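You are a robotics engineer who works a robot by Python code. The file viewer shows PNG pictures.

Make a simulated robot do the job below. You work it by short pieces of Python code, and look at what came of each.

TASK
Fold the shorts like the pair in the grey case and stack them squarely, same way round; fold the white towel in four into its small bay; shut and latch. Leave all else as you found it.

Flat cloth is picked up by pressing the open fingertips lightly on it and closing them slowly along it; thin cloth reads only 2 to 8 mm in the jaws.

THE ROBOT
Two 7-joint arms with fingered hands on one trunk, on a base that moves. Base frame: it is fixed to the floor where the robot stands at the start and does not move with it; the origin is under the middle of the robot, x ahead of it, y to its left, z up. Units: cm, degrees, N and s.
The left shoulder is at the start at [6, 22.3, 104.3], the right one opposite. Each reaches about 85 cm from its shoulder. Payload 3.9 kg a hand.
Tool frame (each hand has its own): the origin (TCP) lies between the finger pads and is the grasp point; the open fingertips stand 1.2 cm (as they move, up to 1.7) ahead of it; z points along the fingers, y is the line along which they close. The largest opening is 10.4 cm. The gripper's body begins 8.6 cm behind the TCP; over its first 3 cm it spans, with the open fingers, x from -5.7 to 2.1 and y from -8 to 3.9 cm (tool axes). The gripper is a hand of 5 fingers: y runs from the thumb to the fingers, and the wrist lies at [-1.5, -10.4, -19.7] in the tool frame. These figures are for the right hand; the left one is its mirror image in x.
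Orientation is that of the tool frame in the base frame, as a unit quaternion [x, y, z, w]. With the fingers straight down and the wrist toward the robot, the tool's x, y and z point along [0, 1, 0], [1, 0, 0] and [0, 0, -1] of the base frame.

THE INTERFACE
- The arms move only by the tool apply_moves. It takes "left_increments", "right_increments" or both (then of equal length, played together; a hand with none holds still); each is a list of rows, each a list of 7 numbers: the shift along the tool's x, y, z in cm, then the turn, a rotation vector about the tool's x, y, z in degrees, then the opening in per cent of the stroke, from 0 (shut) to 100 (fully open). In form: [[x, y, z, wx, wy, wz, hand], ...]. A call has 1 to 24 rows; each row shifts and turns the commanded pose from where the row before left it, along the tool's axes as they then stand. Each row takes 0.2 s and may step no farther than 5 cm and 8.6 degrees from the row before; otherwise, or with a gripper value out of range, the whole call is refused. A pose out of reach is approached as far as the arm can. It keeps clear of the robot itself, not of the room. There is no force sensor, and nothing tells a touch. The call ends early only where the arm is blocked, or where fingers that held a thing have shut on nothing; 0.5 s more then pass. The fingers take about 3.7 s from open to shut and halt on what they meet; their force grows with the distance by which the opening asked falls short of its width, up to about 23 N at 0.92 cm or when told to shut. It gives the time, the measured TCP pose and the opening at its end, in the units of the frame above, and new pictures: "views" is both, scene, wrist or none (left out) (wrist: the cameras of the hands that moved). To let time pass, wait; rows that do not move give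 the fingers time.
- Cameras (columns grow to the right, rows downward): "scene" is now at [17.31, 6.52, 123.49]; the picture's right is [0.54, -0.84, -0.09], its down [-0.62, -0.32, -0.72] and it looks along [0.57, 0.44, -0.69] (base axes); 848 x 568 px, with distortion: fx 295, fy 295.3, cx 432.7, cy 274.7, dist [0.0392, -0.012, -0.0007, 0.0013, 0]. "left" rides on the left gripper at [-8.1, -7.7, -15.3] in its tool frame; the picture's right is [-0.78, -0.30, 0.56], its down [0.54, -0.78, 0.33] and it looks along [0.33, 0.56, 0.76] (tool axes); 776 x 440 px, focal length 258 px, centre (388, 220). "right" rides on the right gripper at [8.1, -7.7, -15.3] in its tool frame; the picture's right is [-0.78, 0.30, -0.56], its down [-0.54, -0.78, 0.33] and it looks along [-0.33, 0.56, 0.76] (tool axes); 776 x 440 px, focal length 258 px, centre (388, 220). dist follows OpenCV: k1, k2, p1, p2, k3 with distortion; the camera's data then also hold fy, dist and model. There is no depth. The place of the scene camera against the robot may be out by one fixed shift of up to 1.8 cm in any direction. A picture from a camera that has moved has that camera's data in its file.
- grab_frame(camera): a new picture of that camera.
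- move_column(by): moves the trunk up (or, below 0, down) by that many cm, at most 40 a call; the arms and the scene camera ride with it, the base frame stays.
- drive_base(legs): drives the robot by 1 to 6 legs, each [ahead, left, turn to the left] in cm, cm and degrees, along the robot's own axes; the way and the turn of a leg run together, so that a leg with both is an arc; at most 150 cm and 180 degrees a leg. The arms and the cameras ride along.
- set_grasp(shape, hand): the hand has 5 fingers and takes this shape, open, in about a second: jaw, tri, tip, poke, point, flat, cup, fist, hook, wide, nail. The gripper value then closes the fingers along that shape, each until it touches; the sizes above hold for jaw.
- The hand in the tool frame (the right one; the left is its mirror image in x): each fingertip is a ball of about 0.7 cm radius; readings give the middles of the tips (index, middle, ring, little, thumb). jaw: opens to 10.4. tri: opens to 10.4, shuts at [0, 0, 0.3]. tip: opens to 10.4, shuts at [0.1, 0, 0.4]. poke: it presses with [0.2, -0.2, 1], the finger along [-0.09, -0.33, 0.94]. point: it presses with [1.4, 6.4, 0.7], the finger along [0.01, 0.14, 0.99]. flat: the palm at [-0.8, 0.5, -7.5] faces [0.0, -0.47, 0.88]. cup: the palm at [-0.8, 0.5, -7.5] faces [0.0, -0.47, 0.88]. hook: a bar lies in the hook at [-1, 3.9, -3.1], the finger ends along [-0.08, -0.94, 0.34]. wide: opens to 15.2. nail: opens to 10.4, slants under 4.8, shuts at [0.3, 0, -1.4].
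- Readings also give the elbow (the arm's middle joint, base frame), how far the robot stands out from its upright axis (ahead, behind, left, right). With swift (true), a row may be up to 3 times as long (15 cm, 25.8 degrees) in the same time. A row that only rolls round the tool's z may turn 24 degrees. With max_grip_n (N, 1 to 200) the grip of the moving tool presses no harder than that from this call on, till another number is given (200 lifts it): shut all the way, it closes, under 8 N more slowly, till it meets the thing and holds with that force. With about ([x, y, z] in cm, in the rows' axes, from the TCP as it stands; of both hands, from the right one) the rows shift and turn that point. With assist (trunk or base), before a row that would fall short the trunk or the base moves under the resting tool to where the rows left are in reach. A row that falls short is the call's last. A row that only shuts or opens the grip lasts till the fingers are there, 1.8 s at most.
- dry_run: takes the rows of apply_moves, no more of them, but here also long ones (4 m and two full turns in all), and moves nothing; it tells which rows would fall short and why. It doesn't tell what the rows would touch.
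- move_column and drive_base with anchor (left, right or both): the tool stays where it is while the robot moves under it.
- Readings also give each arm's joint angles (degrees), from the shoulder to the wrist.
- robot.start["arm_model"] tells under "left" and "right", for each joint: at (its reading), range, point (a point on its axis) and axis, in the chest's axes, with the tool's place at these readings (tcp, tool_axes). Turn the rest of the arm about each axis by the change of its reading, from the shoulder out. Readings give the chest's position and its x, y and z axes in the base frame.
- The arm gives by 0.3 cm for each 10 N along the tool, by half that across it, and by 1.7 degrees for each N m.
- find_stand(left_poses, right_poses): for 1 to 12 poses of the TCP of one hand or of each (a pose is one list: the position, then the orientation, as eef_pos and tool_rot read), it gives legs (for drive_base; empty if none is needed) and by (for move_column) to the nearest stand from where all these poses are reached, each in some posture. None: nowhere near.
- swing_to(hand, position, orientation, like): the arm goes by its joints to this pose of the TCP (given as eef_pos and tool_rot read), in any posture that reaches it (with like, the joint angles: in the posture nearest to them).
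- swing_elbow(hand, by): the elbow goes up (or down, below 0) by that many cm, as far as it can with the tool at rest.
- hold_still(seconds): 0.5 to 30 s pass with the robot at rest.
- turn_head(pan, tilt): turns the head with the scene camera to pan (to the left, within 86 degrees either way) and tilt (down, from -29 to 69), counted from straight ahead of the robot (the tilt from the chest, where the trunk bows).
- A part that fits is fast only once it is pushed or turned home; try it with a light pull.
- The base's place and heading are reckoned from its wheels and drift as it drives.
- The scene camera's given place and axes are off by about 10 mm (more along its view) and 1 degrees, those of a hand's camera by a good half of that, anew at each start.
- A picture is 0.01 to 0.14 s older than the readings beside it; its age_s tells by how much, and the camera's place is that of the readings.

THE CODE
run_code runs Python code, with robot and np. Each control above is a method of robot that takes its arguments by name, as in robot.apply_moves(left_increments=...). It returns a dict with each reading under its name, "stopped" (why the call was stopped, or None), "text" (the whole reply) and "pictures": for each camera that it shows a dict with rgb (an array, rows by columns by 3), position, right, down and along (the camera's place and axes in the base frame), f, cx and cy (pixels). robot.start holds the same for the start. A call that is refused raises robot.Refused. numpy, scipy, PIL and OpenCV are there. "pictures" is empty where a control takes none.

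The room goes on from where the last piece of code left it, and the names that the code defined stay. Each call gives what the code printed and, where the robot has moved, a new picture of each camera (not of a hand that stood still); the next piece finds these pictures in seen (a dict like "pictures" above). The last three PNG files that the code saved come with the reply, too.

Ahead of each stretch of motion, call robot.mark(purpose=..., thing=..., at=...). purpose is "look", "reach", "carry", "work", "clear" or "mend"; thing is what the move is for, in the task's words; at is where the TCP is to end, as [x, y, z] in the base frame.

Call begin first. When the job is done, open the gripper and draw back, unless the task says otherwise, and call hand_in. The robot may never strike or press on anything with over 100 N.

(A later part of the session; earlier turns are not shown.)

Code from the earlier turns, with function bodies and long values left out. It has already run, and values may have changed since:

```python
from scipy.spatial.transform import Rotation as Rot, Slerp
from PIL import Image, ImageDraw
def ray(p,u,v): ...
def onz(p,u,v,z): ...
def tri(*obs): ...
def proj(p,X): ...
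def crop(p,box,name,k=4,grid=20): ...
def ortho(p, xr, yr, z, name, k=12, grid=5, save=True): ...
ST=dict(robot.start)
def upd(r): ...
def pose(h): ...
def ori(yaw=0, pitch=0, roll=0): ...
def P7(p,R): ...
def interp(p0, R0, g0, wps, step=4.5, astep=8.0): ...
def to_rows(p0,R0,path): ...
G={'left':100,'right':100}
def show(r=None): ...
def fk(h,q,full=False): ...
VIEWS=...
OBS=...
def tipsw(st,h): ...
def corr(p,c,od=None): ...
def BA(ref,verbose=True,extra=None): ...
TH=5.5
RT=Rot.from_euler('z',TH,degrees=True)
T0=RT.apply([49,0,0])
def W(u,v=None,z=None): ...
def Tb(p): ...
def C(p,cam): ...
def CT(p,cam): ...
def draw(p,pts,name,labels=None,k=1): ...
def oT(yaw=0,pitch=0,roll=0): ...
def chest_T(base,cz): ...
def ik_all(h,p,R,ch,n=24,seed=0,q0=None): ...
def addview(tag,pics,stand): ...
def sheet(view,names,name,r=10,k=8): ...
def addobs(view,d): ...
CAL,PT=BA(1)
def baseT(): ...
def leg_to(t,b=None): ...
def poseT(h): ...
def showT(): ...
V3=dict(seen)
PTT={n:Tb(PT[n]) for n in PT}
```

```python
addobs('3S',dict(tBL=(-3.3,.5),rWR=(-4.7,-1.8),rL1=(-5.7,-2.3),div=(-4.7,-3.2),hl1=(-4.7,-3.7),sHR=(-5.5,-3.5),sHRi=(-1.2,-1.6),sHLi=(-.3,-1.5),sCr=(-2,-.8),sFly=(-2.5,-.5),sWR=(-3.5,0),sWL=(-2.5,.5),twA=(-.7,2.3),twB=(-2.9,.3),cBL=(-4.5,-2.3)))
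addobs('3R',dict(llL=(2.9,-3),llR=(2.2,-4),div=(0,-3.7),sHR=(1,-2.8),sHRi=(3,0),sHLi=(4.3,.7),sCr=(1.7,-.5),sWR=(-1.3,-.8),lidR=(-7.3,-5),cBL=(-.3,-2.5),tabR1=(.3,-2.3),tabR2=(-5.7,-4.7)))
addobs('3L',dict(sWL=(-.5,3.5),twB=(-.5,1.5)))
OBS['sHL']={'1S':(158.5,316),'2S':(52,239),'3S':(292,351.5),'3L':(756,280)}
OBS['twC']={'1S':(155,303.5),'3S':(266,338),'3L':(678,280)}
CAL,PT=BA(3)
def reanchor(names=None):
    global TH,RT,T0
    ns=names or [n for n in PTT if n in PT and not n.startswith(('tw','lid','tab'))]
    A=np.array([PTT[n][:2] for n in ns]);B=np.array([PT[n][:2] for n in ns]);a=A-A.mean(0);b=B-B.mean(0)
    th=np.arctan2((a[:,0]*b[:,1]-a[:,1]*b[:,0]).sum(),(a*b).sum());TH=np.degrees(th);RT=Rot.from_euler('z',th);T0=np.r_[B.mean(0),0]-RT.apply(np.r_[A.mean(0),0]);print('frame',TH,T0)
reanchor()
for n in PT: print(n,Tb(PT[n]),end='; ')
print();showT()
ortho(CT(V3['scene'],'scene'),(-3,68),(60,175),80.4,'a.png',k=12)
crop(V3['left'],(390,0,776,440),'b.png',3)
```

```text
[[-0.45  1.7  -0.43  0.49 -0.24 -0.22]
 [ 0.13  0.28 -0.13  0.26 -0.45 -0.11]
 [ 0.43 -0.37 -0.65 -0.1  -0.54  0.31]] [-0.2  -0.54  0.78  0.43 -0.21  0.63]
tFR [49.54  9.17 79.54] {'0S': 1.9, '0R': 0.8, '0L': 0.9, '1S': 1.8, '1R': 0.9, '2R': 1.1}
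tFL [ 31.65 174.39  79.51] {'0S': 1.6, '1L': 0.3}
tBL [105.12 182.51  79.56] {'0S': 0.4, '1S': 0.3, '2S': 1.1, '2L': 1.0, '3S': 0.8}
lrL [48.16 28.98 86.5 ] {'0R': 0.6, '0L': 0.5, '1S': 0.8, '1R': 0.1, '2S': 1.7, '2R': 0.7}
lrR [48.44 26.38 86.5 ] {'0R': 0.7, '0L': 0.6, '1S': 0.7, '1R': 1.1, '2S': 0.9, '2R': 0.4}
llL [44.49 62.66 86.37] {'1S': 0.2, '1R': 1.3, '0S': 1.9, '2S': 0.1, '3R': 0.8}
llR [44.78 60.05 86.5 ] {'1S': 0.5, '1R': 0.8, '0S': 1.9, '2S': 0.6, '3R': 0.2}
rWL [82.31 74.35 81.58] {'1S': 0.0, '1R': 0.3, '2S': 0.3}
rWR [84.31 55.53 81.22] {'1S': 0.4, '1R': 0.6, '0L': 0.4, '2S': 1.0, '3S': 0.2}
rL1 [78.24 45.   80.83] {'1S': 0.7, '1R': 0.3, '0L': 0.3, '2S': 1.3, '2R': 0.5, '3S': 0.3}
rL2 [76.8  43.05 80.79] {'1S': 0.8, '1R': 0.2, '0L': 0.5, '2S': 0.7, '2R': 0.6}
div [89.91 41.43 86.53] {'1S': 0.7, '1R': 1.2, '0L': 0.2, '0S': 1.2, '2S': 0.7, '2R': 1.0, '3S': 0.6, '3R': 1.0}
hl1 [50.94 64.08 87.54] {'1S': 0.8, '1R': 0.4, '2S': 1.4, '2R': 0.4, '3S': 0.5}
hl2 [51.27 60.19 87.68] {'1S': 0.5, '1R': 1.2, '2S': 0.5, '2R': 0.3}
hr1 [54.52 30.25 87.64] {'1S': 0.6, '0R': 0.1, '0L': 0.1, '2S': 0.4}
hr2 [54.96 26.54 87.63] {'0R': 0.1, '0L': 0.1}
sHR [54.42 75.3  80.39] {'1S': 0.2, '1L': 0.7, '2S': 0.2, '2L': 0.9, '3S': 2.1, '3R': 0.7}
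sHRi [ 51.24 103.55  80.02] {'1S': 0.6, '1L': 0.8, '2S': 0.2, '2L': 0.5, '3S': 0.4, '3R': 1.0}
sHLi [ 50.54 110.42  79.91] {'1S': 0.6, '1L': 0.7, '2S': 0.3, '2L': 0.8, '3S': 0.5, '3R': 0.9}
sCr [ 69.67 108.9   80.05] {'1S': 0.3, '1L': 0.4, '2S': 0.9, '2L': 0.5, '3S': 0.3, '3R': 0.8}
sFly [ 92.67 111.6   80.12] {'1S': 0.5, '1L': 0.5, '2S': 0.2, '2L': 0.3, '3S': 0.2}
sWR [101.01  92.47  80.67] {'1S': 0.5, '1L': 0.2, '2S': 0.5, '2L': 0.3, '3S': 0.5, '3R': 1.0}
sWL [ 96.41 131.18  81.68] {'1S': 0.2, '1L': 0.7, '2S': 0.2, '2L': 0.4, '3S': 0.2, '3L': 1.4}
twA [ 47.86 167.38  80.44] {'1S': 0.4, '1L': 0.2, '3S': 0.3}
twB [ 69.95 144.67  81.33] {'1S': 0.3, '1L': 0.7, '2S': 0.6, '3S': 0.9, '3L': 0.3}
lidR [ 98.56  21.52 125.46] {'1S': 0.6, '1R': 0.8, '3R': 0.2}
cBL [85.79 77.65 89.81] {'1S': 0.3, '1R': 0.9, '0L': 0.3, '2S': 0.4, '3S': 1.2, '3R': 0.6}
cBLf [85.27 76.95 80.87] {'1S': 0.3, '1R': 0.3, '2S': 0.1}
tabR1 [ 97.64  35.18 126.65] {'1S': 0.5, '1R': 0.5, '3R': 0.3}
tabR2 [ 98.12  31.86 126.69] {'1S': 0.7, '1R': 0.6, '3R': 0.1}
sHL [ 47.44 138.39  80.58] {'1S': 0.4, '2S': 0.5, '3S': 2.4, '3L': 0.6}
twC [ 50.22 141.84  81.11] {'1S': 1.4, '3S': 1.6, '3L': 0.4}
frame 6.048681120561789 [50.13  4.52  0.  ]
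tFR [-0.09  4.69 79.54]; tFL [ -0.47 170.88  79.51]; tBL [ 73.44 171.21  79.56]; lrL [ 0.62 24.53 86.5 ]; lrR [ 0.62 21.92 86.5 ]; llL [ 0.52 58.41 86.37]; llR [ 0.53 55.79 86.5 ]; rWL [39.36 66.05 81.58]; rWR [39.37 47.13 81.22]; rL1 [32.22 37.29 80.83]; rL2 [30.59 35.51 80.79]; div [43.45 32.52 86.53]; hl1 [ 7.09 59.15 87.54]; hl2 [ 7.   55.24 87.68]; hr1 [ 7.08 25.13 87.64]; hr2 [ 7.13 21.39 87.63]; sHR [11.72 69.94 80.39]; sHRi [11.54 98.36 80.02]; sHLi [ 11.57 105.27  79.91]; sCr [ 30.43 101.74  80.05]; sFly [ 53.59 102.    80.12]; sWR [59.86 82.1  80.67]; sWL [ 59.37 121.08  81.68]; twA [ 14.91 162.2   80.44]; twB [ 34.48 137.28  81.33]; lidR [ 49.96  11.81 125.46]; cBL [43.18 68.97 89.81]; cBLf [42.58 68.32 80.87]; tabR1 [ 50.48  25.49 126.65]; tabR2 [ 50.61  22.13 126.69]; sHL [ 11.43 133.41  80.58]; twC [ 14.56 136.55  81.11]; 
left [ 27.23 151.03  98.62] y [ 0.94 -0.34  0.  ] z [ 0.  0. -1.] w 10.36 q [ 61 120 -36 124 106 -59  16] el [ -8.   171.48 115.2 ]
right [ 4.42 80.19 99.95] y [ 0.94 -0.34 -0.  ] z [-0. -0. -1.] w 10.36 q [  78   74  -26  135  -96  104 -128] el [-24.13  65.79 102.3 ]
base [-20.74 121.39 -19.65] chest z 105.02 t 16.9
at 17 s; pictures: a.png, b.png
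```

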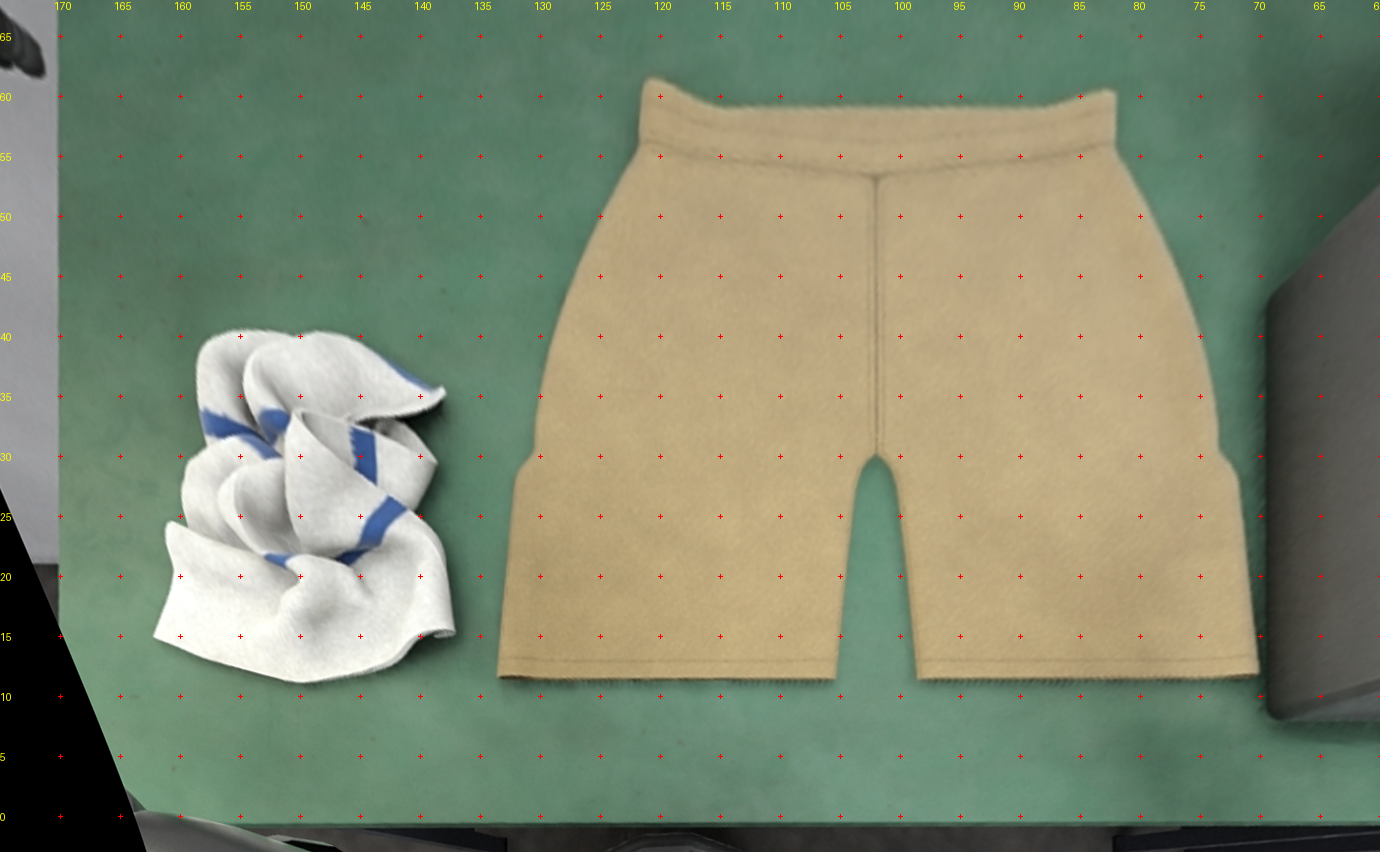

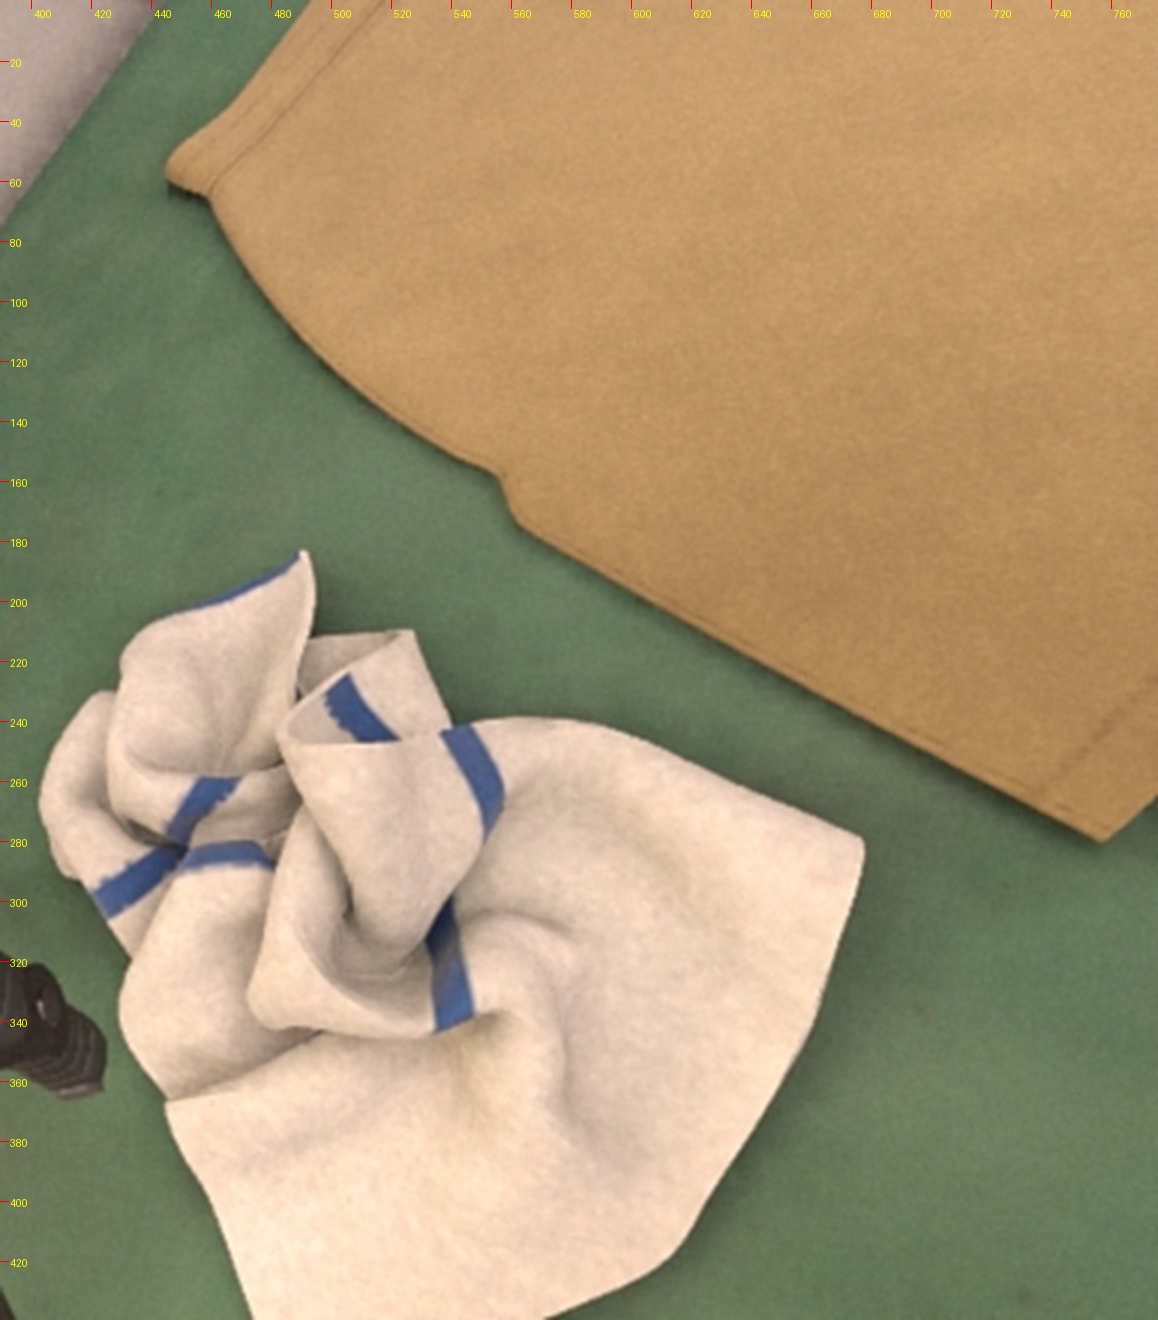

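```python
ZT=79.5
def chestT():
    return Tb(ST['chest position']),RT.inv()*Rot.from_matrix(np.array(ST['chest axes']).T)
def fkT(h,q,ch=None):
    cp,cR=ch or chestT();p,Rm,pts,axs=fk(h,q,True);return cp+cR.apply(p),cR*Rot.from_matrix(Rm),cp+cR.apply(pts)
def rowsT(h,wps,start=None,**kw):
    p0,R0=start[:2] if start else poseT(h);g0=start[2] if start else G[h]
    return to_rows(p0,R0,interp(p0,R0,g0,wps,**kw))
tg=((14,130,91),oT(90))
sols=ik_all('right',*tg,chestT(),n=14,q0=[95,0,-85,93,90,-65,-10])
for q,P in sols: print(np.round(q).astype(int),P[3])
qa=np.array(ST['right_joint angles']);qb=min(sols,key=lambda s:abs(s[1][3][2]-104))[0];print(qb)
for t in np.linspace(0,1,11):
    p,R,P=fkT('right',qa+(qb-qa)*t);print(round(t,1),p,'el',P[3],'wr',P[5],'cam',p+R.apply([8.1,-7.7,-15.3]))
print(robot.dry_run(left_increments=rowsT('left',[((56,119.5,88),oT(-90,0,20),48),((56,119.5,81),oT(-90,0,20),48)]))['text'])
```

```text
[ 99  -3 -77  98  96 -66 -10] [  8.9   90.75 103.97]
[ 97  -4 -76  98  95 -68  -9] [  8.93  90.92 103.29]
[115  -2 -92  98 113 -49 -15] [  7.71  90.32 112.6 ]
[113  -2 -90  98 111 -52 -14] [  7.96  90.22 111.47]
[109  -2 -87  98 106 -56 -12] [  8.36  90.14 109.31]
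[112  -2 -90  98 110 -52 -14] [  8.    90.2  111.26]
[ 84  -8 -64  98  83 -83 -10] [ 8.47 93.85 96.3 ]
[ 140   -8 -115   98  -19   30  134] [  2.92  95.5  124.2 ]
[121  -2 -98  98 122 -43 -19] [  6.78  91.01 115.94]
[105  -2 -83  98 102 -60 -11] [  8.65  90.25 107.19]
[ 140   -8 -115   98  162  -30  -47] [  2.79  95.69 124.39]
[102  -3 -81  98 100 -62 -10] [  8.78  90.4  105.94]
[ 71 -16 -53  98  70 -99 -14] [ 6.66 98.9  90.39]
[ 88  -7 -67  98  86 -79  -9] [ 8.74 92.81 98.2 ]
[ 98.69  -3.25 -77.44  97.67  96.23 -66.33  -9.58]
0.0 [ 4.32 80.05 99.99] el [-24.27  65.49 102.2 ] wr [ -6.    82.15 119.72] cam [ -0.16  90.26 115.31]
0.1 [  6.63  92.89 101.37] el [-19.91  65.72 101.05] wr [ -2.34  82.59 119.08] cam [  1.59  92.77 119.63]
0.2 [  5.68 103.22 107.89] el [-15.53  66.53 100.26] wr [  1.4   83.94 118.39] cam [  4.67  92.89 123.74]
0.3 [  5.23 108.57 117.29] el [-11.24  67.93  99.83] wr [  5.05  86.2  117.7 ] cam [  9.97  92.13 125.44]
0.4 [  8.52 109.91 125.79] el [-7.13 69.89 99.73] wr [  8.43  89.35 116.99] cam [ 16.45  92.86 123.52]
0.5 [ 15.92 110.47 129.84] el [-3.3  72.38 99.94] wr [ 11.35  93.29 116.26] cam [ 21.58  96.42 118.45]
0.6 [ 24.67 113.15 127.59] el [  0.15  75.34 100.43] wr [ 13.67  97.9  115.47] cam [ 23.09 102.31 112.13]
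0.7 [ 30.56 118.57 119.61] el [  3.15  78.72 101.13] wr [ 15.29 103.02 114.58] cam [ 20.53 108.74 106.89]
0.8 [ 30.5  124.87 108.52] el [  5.65  82.47 102.  ] wr [ 16.13 108.46 113.52] cam [ 15.4  114.24 104.28]
0.9 [ 24.17 129.26  97.93] el [  7.57  86.5  102.96] wr [ 16.19 114.04 112.25] cam [  9.99 118.51 104.45]
1.0 [ 13.99 130.    91.  ] el [  8.9   90.75 103.97] wr [ 15.49 119.56 110.72] cam [  5.89 122.3  106.3 ]
every row is in reach
left fingertips at the last pose, as now bent (base frame): [[93.4, 123.5, 80.6], [95.0, 123.5, 81.0], [96.5, 123.6, 82.0], [97.2, 124.0, 84.3], [92.7, 135.2, 80.8]]
at 17 s; pictures: scene
```

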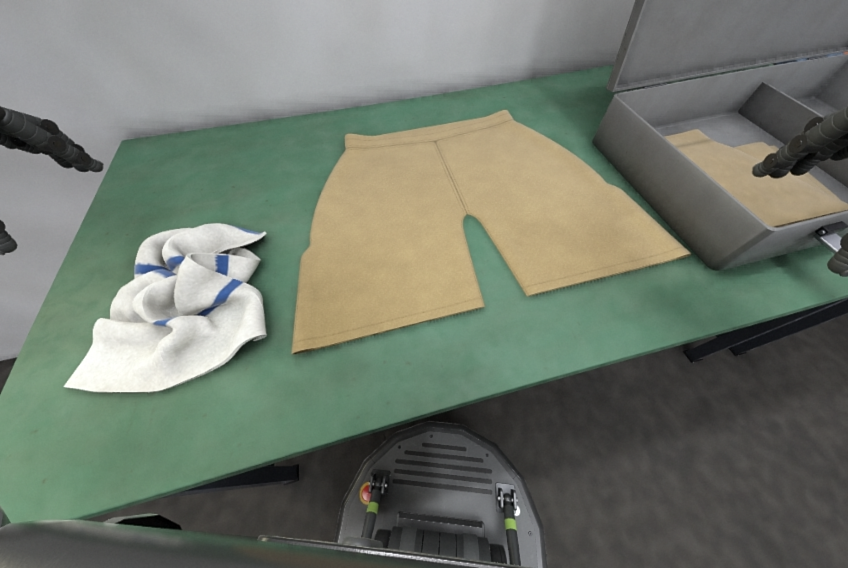

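```python
def swingT(h,p,R,like=None):
    kw=dict(hand=h,position=[float(x) for x in W(p)],orientation=[float(x) for x in (RT*R).as_quat()])
    if like is not None: kw['like']=[float(x) for x in like]
    return upd(robot.swing_to(**kw))
def mark(purpose,thing,p): robot.mark(purpose=purpose,thing=thing,at=[round(float(x),1) for x in W(p)])
mark('reach','the shorts (left hem corner)',(14,131,81))
try:
    r=swingT('right',(14,130,91),oT(90),qb);print(r['text'][:400])
except robot.Refused as e: print('refused',e)
showT()
```

```text
clock: 22.6
left_eef_pos: [61.41, 157.75, 98.5]
left_tool_rot: [0.787, 0.616, -0.001, 0.001]
left_grip_width: 10.36
left_shape: jaw
left_fingertips: [[-0.59, 5.81, 0.29], [1.09, 5.87, 0.5], [2.8, 6.06, 0.0], [4.24, 5.71, -1.85], [-0.04, -5.94, 0.2]]
left_joint angles: [60.9, 119.6, -35.6, 124.1, 105.6, -58.8, 16.8]
left_elbow: [24.2, 174.1, 115.2]
right_eef_pos: [50.38, 135.23, 90.99]
right_tool_r
left [ 27.37 151.19  98.5 ] y [ 0.94 -0.34  0.  ] z [-0. -0. -1.] w 10.36 q [ 61 120 -36 124 106 -59  17] el [ -7.91 171.37 115.2 ]
right [ 14.02 129.96  90.99] y [0. 1. 0.] z [ 0.  0. -1.] w 10.39 q [105  -1 -83  99 102 -59 -10] el [  8.69  89.87 107.4 ]
base [-20.75 121.39 -19.65] chest z 104.93 t 22.6
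at 23 s; pictures: scene, right
```

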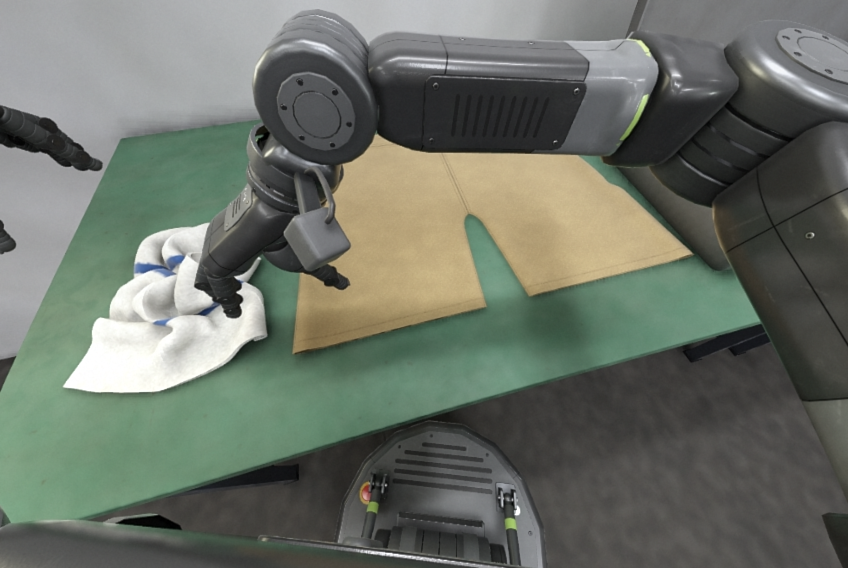

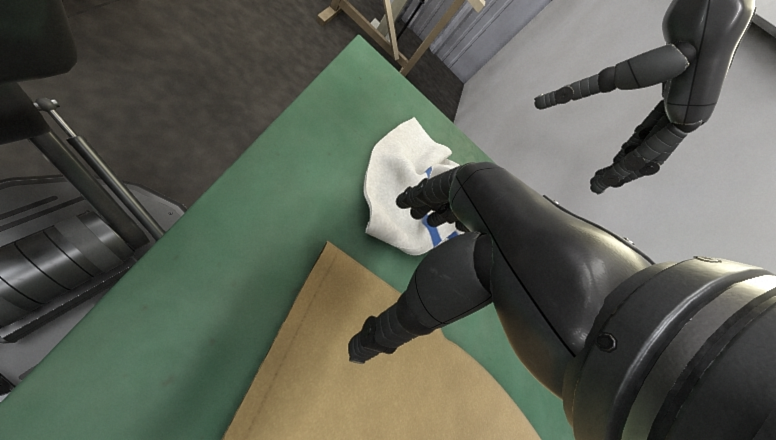

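```python
CMD={'left':None,'right':None}
def start_of(h):
    p,R=poseT(h)
    if CMD[h] is not None: return CMD[h][0],CMD[h][1],G[h]
    return p,R,G[h]
def plan(L=None,Rr=None,step=4.5,astep=8.0):
    hs={h:w for h,w in(('left',L),('right',Rr)) if w is not None};cur={h:start_of(h) for h in hs};st=dict(cur);paths={h:[] for h in hs}
    for i in range(len(next(iter(hs.values())))):
        n=max(len(interp(*cur[h],[hs[h][i]],step,astep)) for h in hs)
        for h in hs:
            w=hs[h][i];paths[h]+=interp(*cur[h],[(w[0],w[1],w[2],n)],step,astep);cur[h]=paths[h][-1]
    return st,paths
def dry(L=None,Rr=None,**kw):
    st,paths=plan(L,Rr,**kw);a={h+'_increments':to_rows(*st[h][:2],paths[h]) for h in st}
    t=robot.dry_run(**a)['text'];print(len(next(iter(a.values()))),'rows:','\n'.join(l for l in t.split('\n') if 'fingertips' not in l))
def move(L=None,Rr=None,step=4.5,astep=8.0,keep=False,**kw):
    st,paths=plan(L,Rr,step,astep);rows={h:to_rows(*st[h][:2],paths[h]) for h in st};n=len(next(iter(rows.values())))
    for i in range(0,n,24):
        r=upd(robot.apply_moves(**{h+'_increments':rows[h][i:i+24] for h in rows},**kw))
        j=min(n,i+24)-1
        for h in st: G[h]=paths[h][j][2]
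        if r.get('stopped'): break
    for h in st:
        p,R=poseT(h);e=p-paths[h][-1][0];print(h,'at',p,'err',e,'%.1f deg'%np.degrees((R.inv()*paths[h][-1][1]).magnitude()),'w',ST[h+'_grip_width'],'rows',n)
        CMD[h]=paths[h][-1][:2] if keep and not r.get('stopped') else None
    ex=[l for l in r['text'].split('\n') if not l.startswith(('clock','left_','right_','trunk tr','robot x','stands','chest','head'))]
    if ex: print('|'.join(ex))
    return r
def tipsT(h):
    p,R=poseT(h);return p+R.apply(np.array(ST[h+'_fingertips']))
OL,OR=oT(-90,0,20),oT(90)
dry([((56.5,119.4,86),OL,48),((56.5,119.4,81.3),OL,48),((56.5,116.5,87),OL,0),((56.5,111,90.5),OL,0)],[((14,131,86),OR,48),((14,131,81.2),OR,48),((14,124,91),OR,0),((14,111,98),OR,0)],step=10,astep=20)
dry([((56.5,111,90.5),OL,0),((56.5,107.5,86.5),OL,0),((56.5,106.6,82.5),OL,0)],[((14,111,98),OR,0),((14,100,91),OR,0),((14,94.5,83),OR,0)],step=10,astep=20)
```

```text
10 rows: every row is in reach
9 rows: left hand would fall short: row 9 (row 9: the arm is stretched; short by 1.0 cm and 0.0 degrees; the last pose is in reach with the trunk moved by -15.0 cm; with assist the robot looks for a place from which the rows are in reach)
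at 23 s; pictures: scene
```

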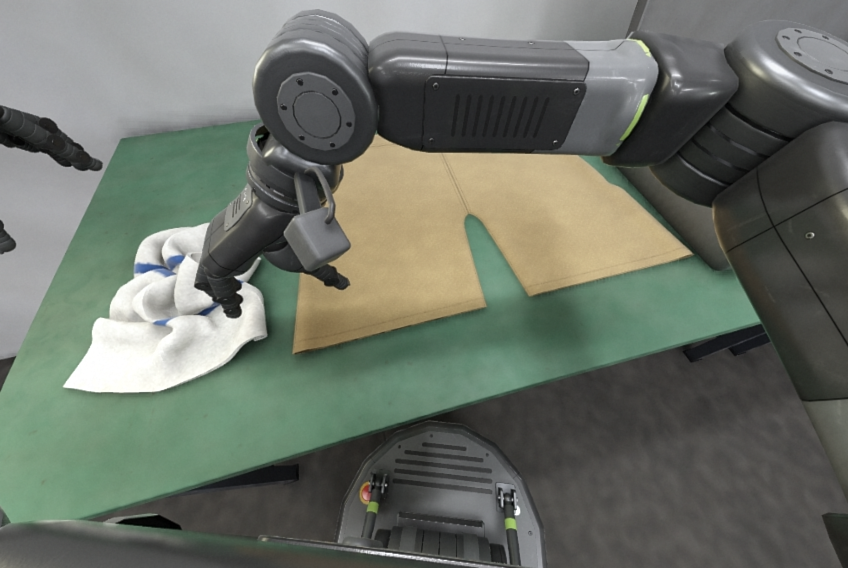

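```python
mark('reach','the shorts (left edge at waist and hem)',(56.5,119.4,81.2))
r=move([((56.5,119.6,88),OL,48),((56.5,119.6,83.0),OL,48,2)],[((14,131,86),OR,48),((14,131,82.6),OR,48,2)])
showT();print(ST['left_fingertips'],ST['right_fingertips']);print(tipsT('left'),tipsT('right'))
```

```text
left at [ 56.43 119.55  83.14] err [-0.07 -0.05  0.14] 0.2 deg w 5.02 rows 12
right at [ 14.03 130.95  82.59] err [ 0.03 -0.05 -0.01] 0.2 deg w 5.02 rows 12
left joints allow a turn about the tool's z of: [20.0, -80.0]|right joints allow a turn about the tool's z of: [100.0, -70.0]
left [ 56.43 119.55  83.14] y [-0. -1. -0.] z [ 0.34  0.   -0.94] w 5.02 q [ 81  24 -39  46  72 -72 -70] el [ 23.89 142.16  96.  ]
right [ 14.03 130.95  82.59] y [0. 1. 0.] z [-0.  0. -1.] w 5.02 q [100  -3 -93  99  96 -50 -10] el [  8.99  90.84 104.2 ]
base [-20.75 121.39 -19.65] chest z 105.06 t 26.5
[[-0.61, 3.17, 0.44], [1.15, 3.26, 0.37], [2.73, 3.25, -0.02], [4.33, 3.39, -1.19], [0.02, -3.29, 0.29]] [[0.51, 3.15, 0.39], [-1.05, 3.22, 0.39], [-2.66, 3.37, -0.01], [-4.27, 3.55, -1.27], [-0.02, -3.27, 0.27]]
[[ 56.   116.38  82.51]
 [ 57.64 116.29  83.18]
 [ 58.99 116.3   84.08]
 [ 60.1  116.15  85.72]
 [ 56.56 122.84  82.88]] [[ 13.52 134.11  82.21]
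 [ 15.08 134.17  82.2 ]
 [ 16.7  134.32  82.6 ]
 [ 18.31 134.49  83.86]
 [ 14.04 127.68  82.31]]
at 27 s; pictures: scene, right, left
```

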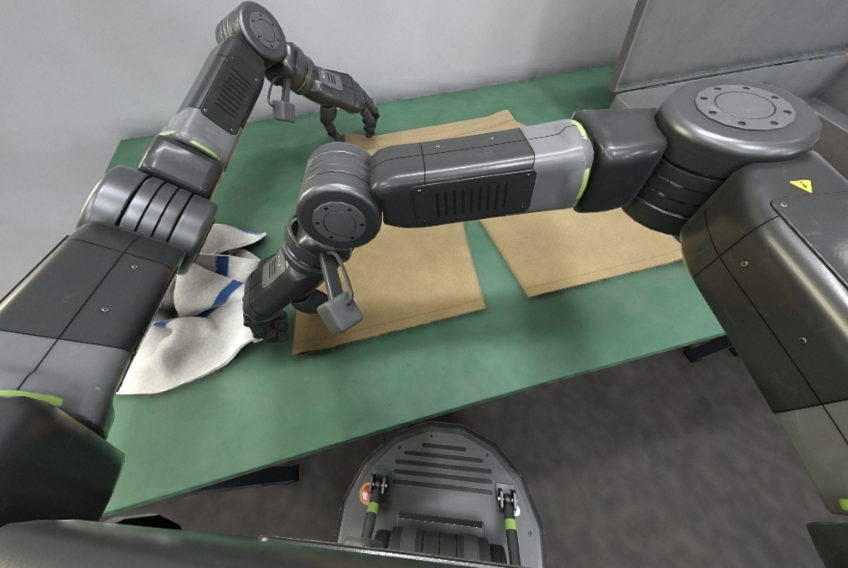

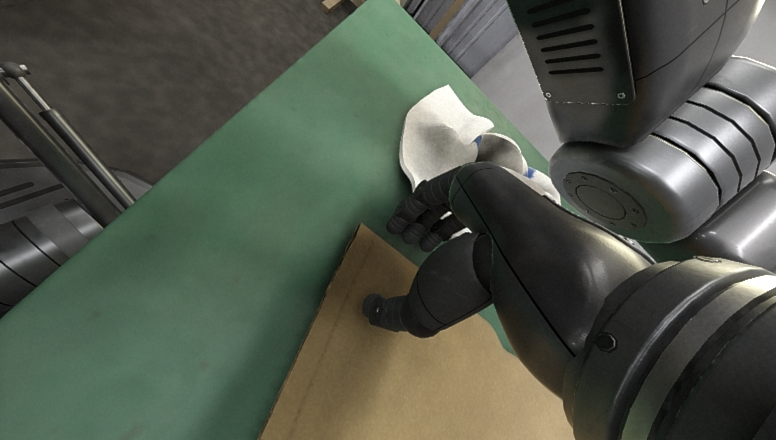

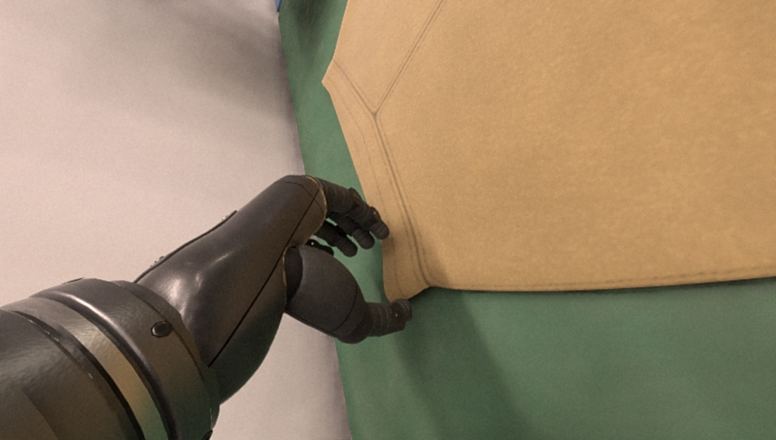

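```python
V4=dict(seen)
def ortho2(p,xr,yr,z,name,k=30,pts=(),grid=1):
    im=ortho(p,xr,yr,z,name,k=k,grid=0,save=False);d=ImageDraw.Draw(im)
    for x in np.arange(np.ceil(xr[0]/grid)*grid,xr[1],grid):
        for y in np.arange(np.ceil(yr[0]/grid)*grid,yr[1],grid):
            a,b=(yr[1]-y)*k,(xr[1]-x)*k;d.ellipse([a-1,b-1,a+1,b+1],fill=(255,0,0))
        d.text((0,(xr[1]-x)*k-5),str(int(x)),fill=(255,255,0))
    for y in np.arange(np.ceil(yr[0]/grid)*grid,yr[1],grid): d.text(((yr[1]-y)*k-6,0),str(int(y)),fill=(255,255,0))
    for q in pts:
        a,b=(yr[1]-q[1])*k,(xr[1]-q[0])*k;d.ellipse([a-.7*k,b-.7*k,a+.7*k,b+.7*k],outline=(0,255,255))
    im.save(name);return im
ortho2(CT(V4['right'],'right'),(5,25),(120,142),80.2,'a.png',k=36,pts=tipsT('right'))
ortho2(CT(V4['left'],'left'),(45,65),(108,130),80.2,'b.png',k=36,pts=tipsT('left'))
```

```text
at 27 s; pictures: a.png, b.png
```

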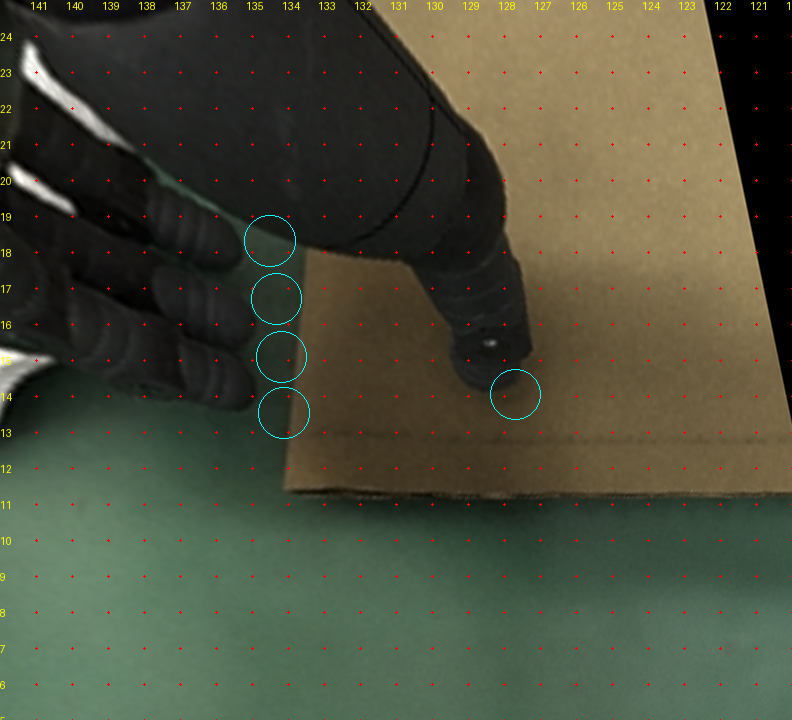

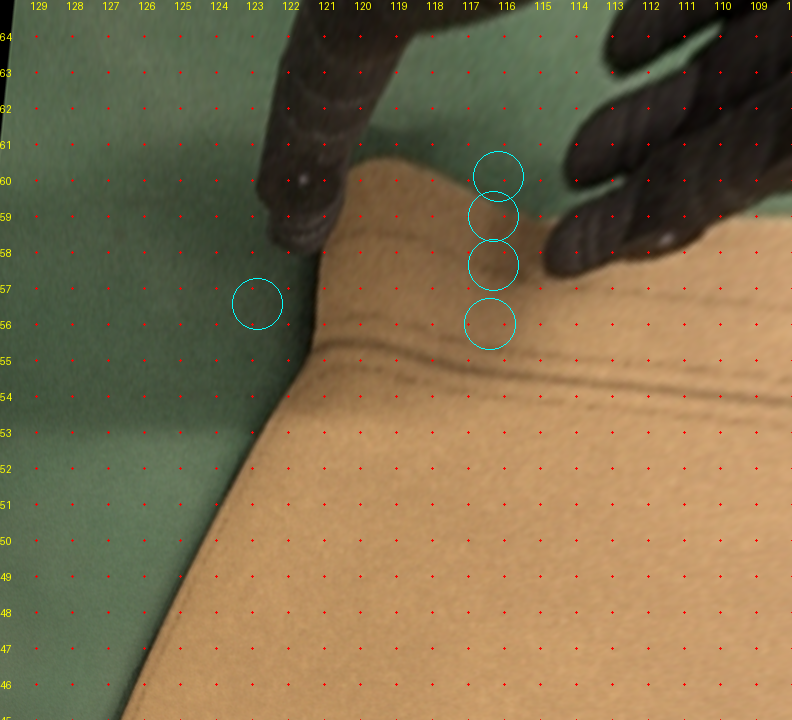

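```python
for zl,zr in((81.2,81.1),(80.7,80.6)):
    r=move([((56.1,119.6,zl),OL,48,2)],[((14,131.6,zr),OR,48,2)],keep=True)
    print(ST['left_fingertips'],ST['right_fingertips']);print(tipsT('left')[:,2]-.7,tipsT('right')[:,2]-.7)
```

```text
left at [ 56.1  119.53  81.49] err [-0.   -0.07  0.29] 0.6 deg w 5.05 rows 2
right at [ 14.04 131.6   81.3 ] err [ 0.04 -0.    0.2 ] 0.3 deg w 5.12 rows 2
left joints allow a turn about the tool's z of: [20.0, -80.0]|right joints allow a turn about the tool's z of: [100.0, -60.0]
[[-0.46, 3.21, 0.39], [1.15, 3.26, 0.37], [2.73, 3.25, -0.02], [4.33, 3.39, -1.19], [0.02, -3.29, 0.29]] [[0.51, 3.15, 0.39], [-1.05, 3.22, 0.39], [-2.66, 3.37, -0.01], [-4.27, 3.55, -1.27], [-0.04, -3.42, 0.29]]
[80.29 80.87 81.78 83.44 80.5 ] [80.2  80.2  80.6  81.85 80.32]
left at [ 56.09 119.46  81.49] err [-0.01 -0.14  0.79] 1.3 deg w 4.95 rows 2
right at [ 14.01 131.66  81.24] err [0.01 0.06 0.64] 0.5 deg w 5.12 rows 2
left joints allow a turn about the tool's z of: [20.0, -80.0]|right joints allow a turn about the tool's z of: [100.0, -60.0]
[[-0.51, 3.15, 0.44], [1.15, 3.26, 0.37], [2.73, 3.25, -0.02], [4.33, 3.39, -1.19], [0.02, -3.29, 0.29]] [[0.68, 3.21, 0.36], [-1.05, 3.22, 0.39], [-2.66, 3.37, -0.01], [-4.27, 3.55, -1.27], [-0.04, -3.42, 0.29]]
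[80.25 80.91 81.84 83.5  80.47] [80.15 80.13 80.53 81.79 80.28]
at 28 s; pictures: scene, right, left
```

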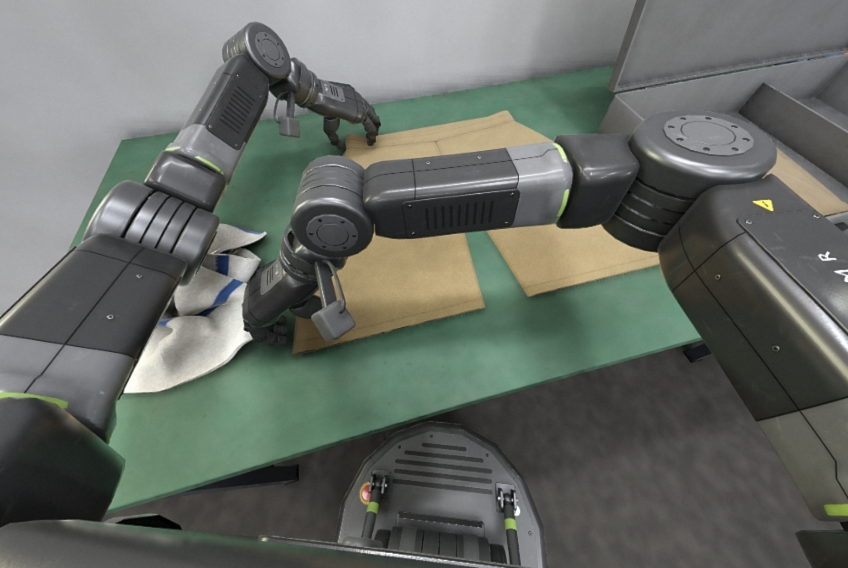

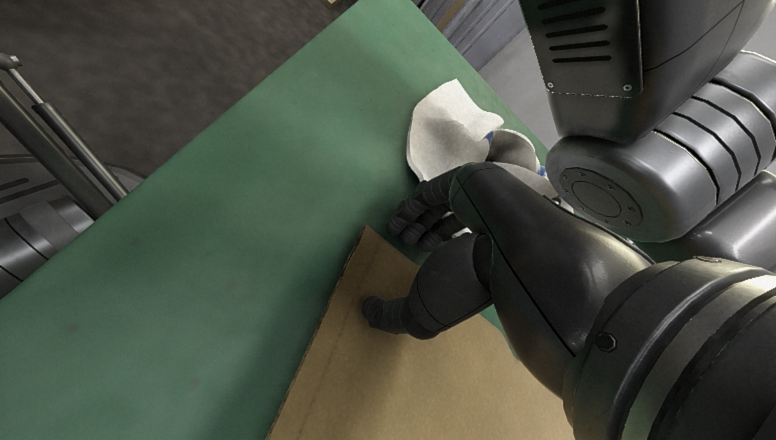

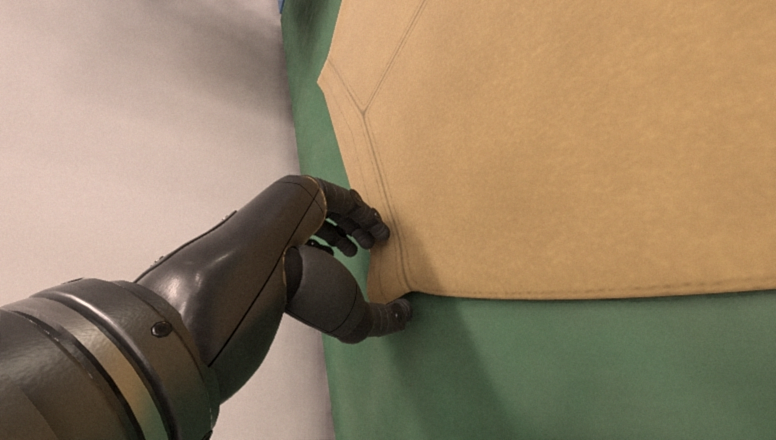

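```python
ZT=80.0
r=move([((56.1,119.6,81.25),OL,48,1)],[((14,131.6,81.05),OR,48,1)],keep=True)
print(tipsT('left')[:,2]-.7,tipsT('right')[:,2]-.7)
```

```text
left at [ 56.18 119.55  81.56] err [ 0.08 -0.05  0.31] 0.7 deg w 5.02 rows 1
right at [ 14.04 131.64  81.27] err [0.04 0.04 0.22] 0.6 deg w 5.05 rows 1
left joints allow a turn about the tool's z of: [20.0, -80.0]|right joints allow a turn about the tool's z of: [100.0, -60.0]
[80.32 80.95 81.86 83.52 80.56] [80.18 80.15 80.54 81.8  80.28]
at 29 s; pictures: scene
```

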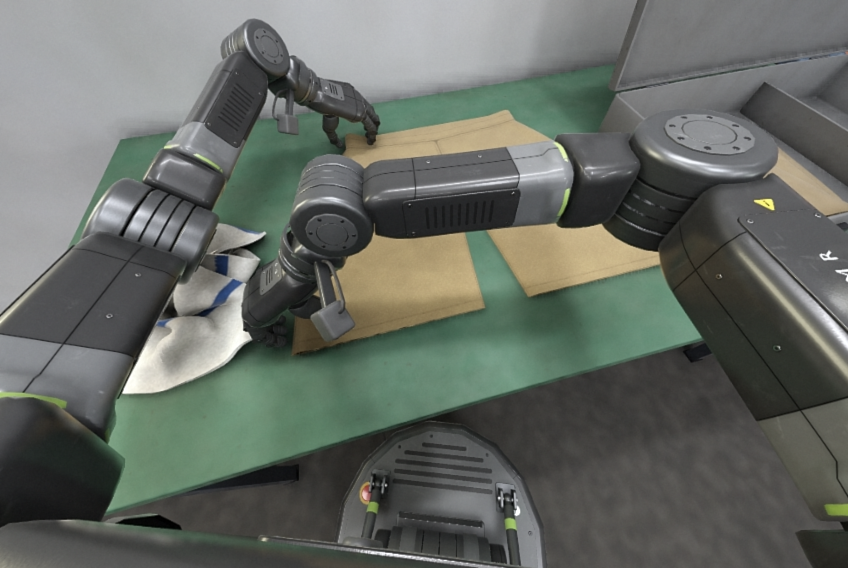

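```python
r=move([((56.1,119.6,81.25),OL,0,12),((56.1,119.6,81.25),OL,0,3)],[((14,131.6,81.05),OR,0,12),((14,131.6,81.05),OR,0,3)],keep=True)
print(ST['left_fingertips'],ST['right_fingertips'])
V5={c:robot.grab_frame(camera=c) for c in('left','right')}
print(V5['left'].keys())
```

```text
left at [ 56.1  119.5   81.58] err [-0.   -0.1   0.33] 0.6 deg w 0.82 rows 15
right at [ 14.05 131.62  81.27] err [0.05 0.02 0.22] 0.2 deg w 0.46 rows 15
left joints allow a turn about the tool's z of: [20.0, -80.0]|right joints allow a turn about the tool's z of: [100.0, -60.0]
[[-0.61, 1.28, 0.43], [1.11, 1.17, 0.22], [2.72, 0.84, -0.04], [4.25, 0.85, -1.18], [-0.23, -0.38, -0.02]] [[0.67, 1.0, 0.49], [-1.1, 1.13, 0.43], [-2.69, 0.45, -0.03], [-4.2, 0.7, -1.17], [-0.01, -0.22, 0.01]]
dict_keys(['stopped', 'text', 'taken', 'pictures'])
at 33 s; pictures: scene, right, left
```

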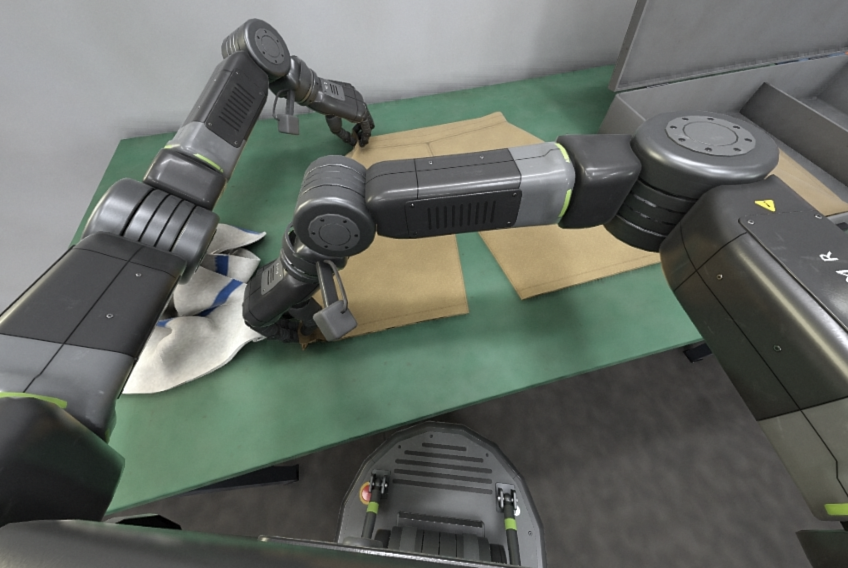

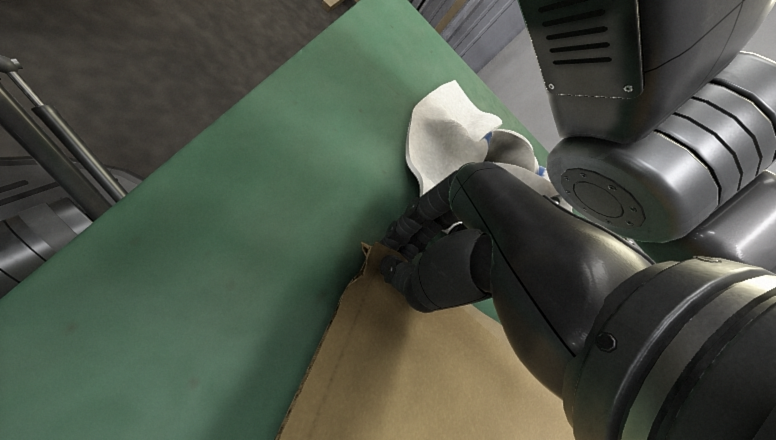

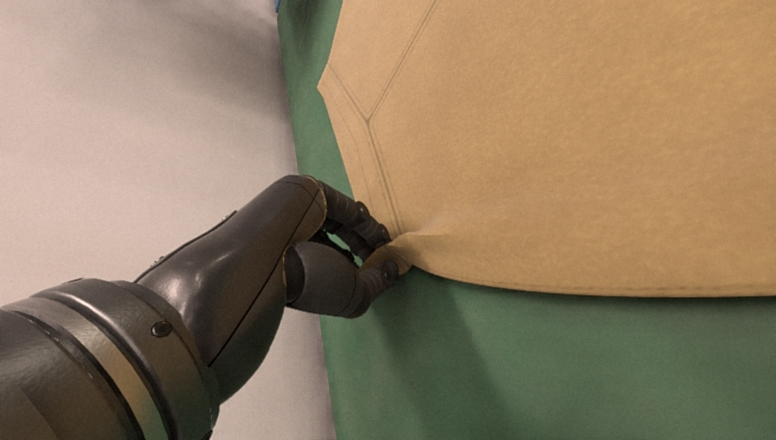

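```python
V5=dict(seen)
ortho(CT(V5['scene'],'scene'),(-3,68),(60,145),80.4,'a.png',k=12)
crop(V5['right'],(300,190,460,340),'b.png',6);crop(V5['left'],(310,170,470,320),'c.png',6)
cl=CT(V5['left'],'left');print('fly',onz(cl,369,122,80.4),'WR',onz(cl,317,88,80.9))
```

```text
fly [ 52.5 104.1  80.4] WR [58.92 85.19 80.9 ]
at 33 s; pictures: a.png, b.png, c.png
```

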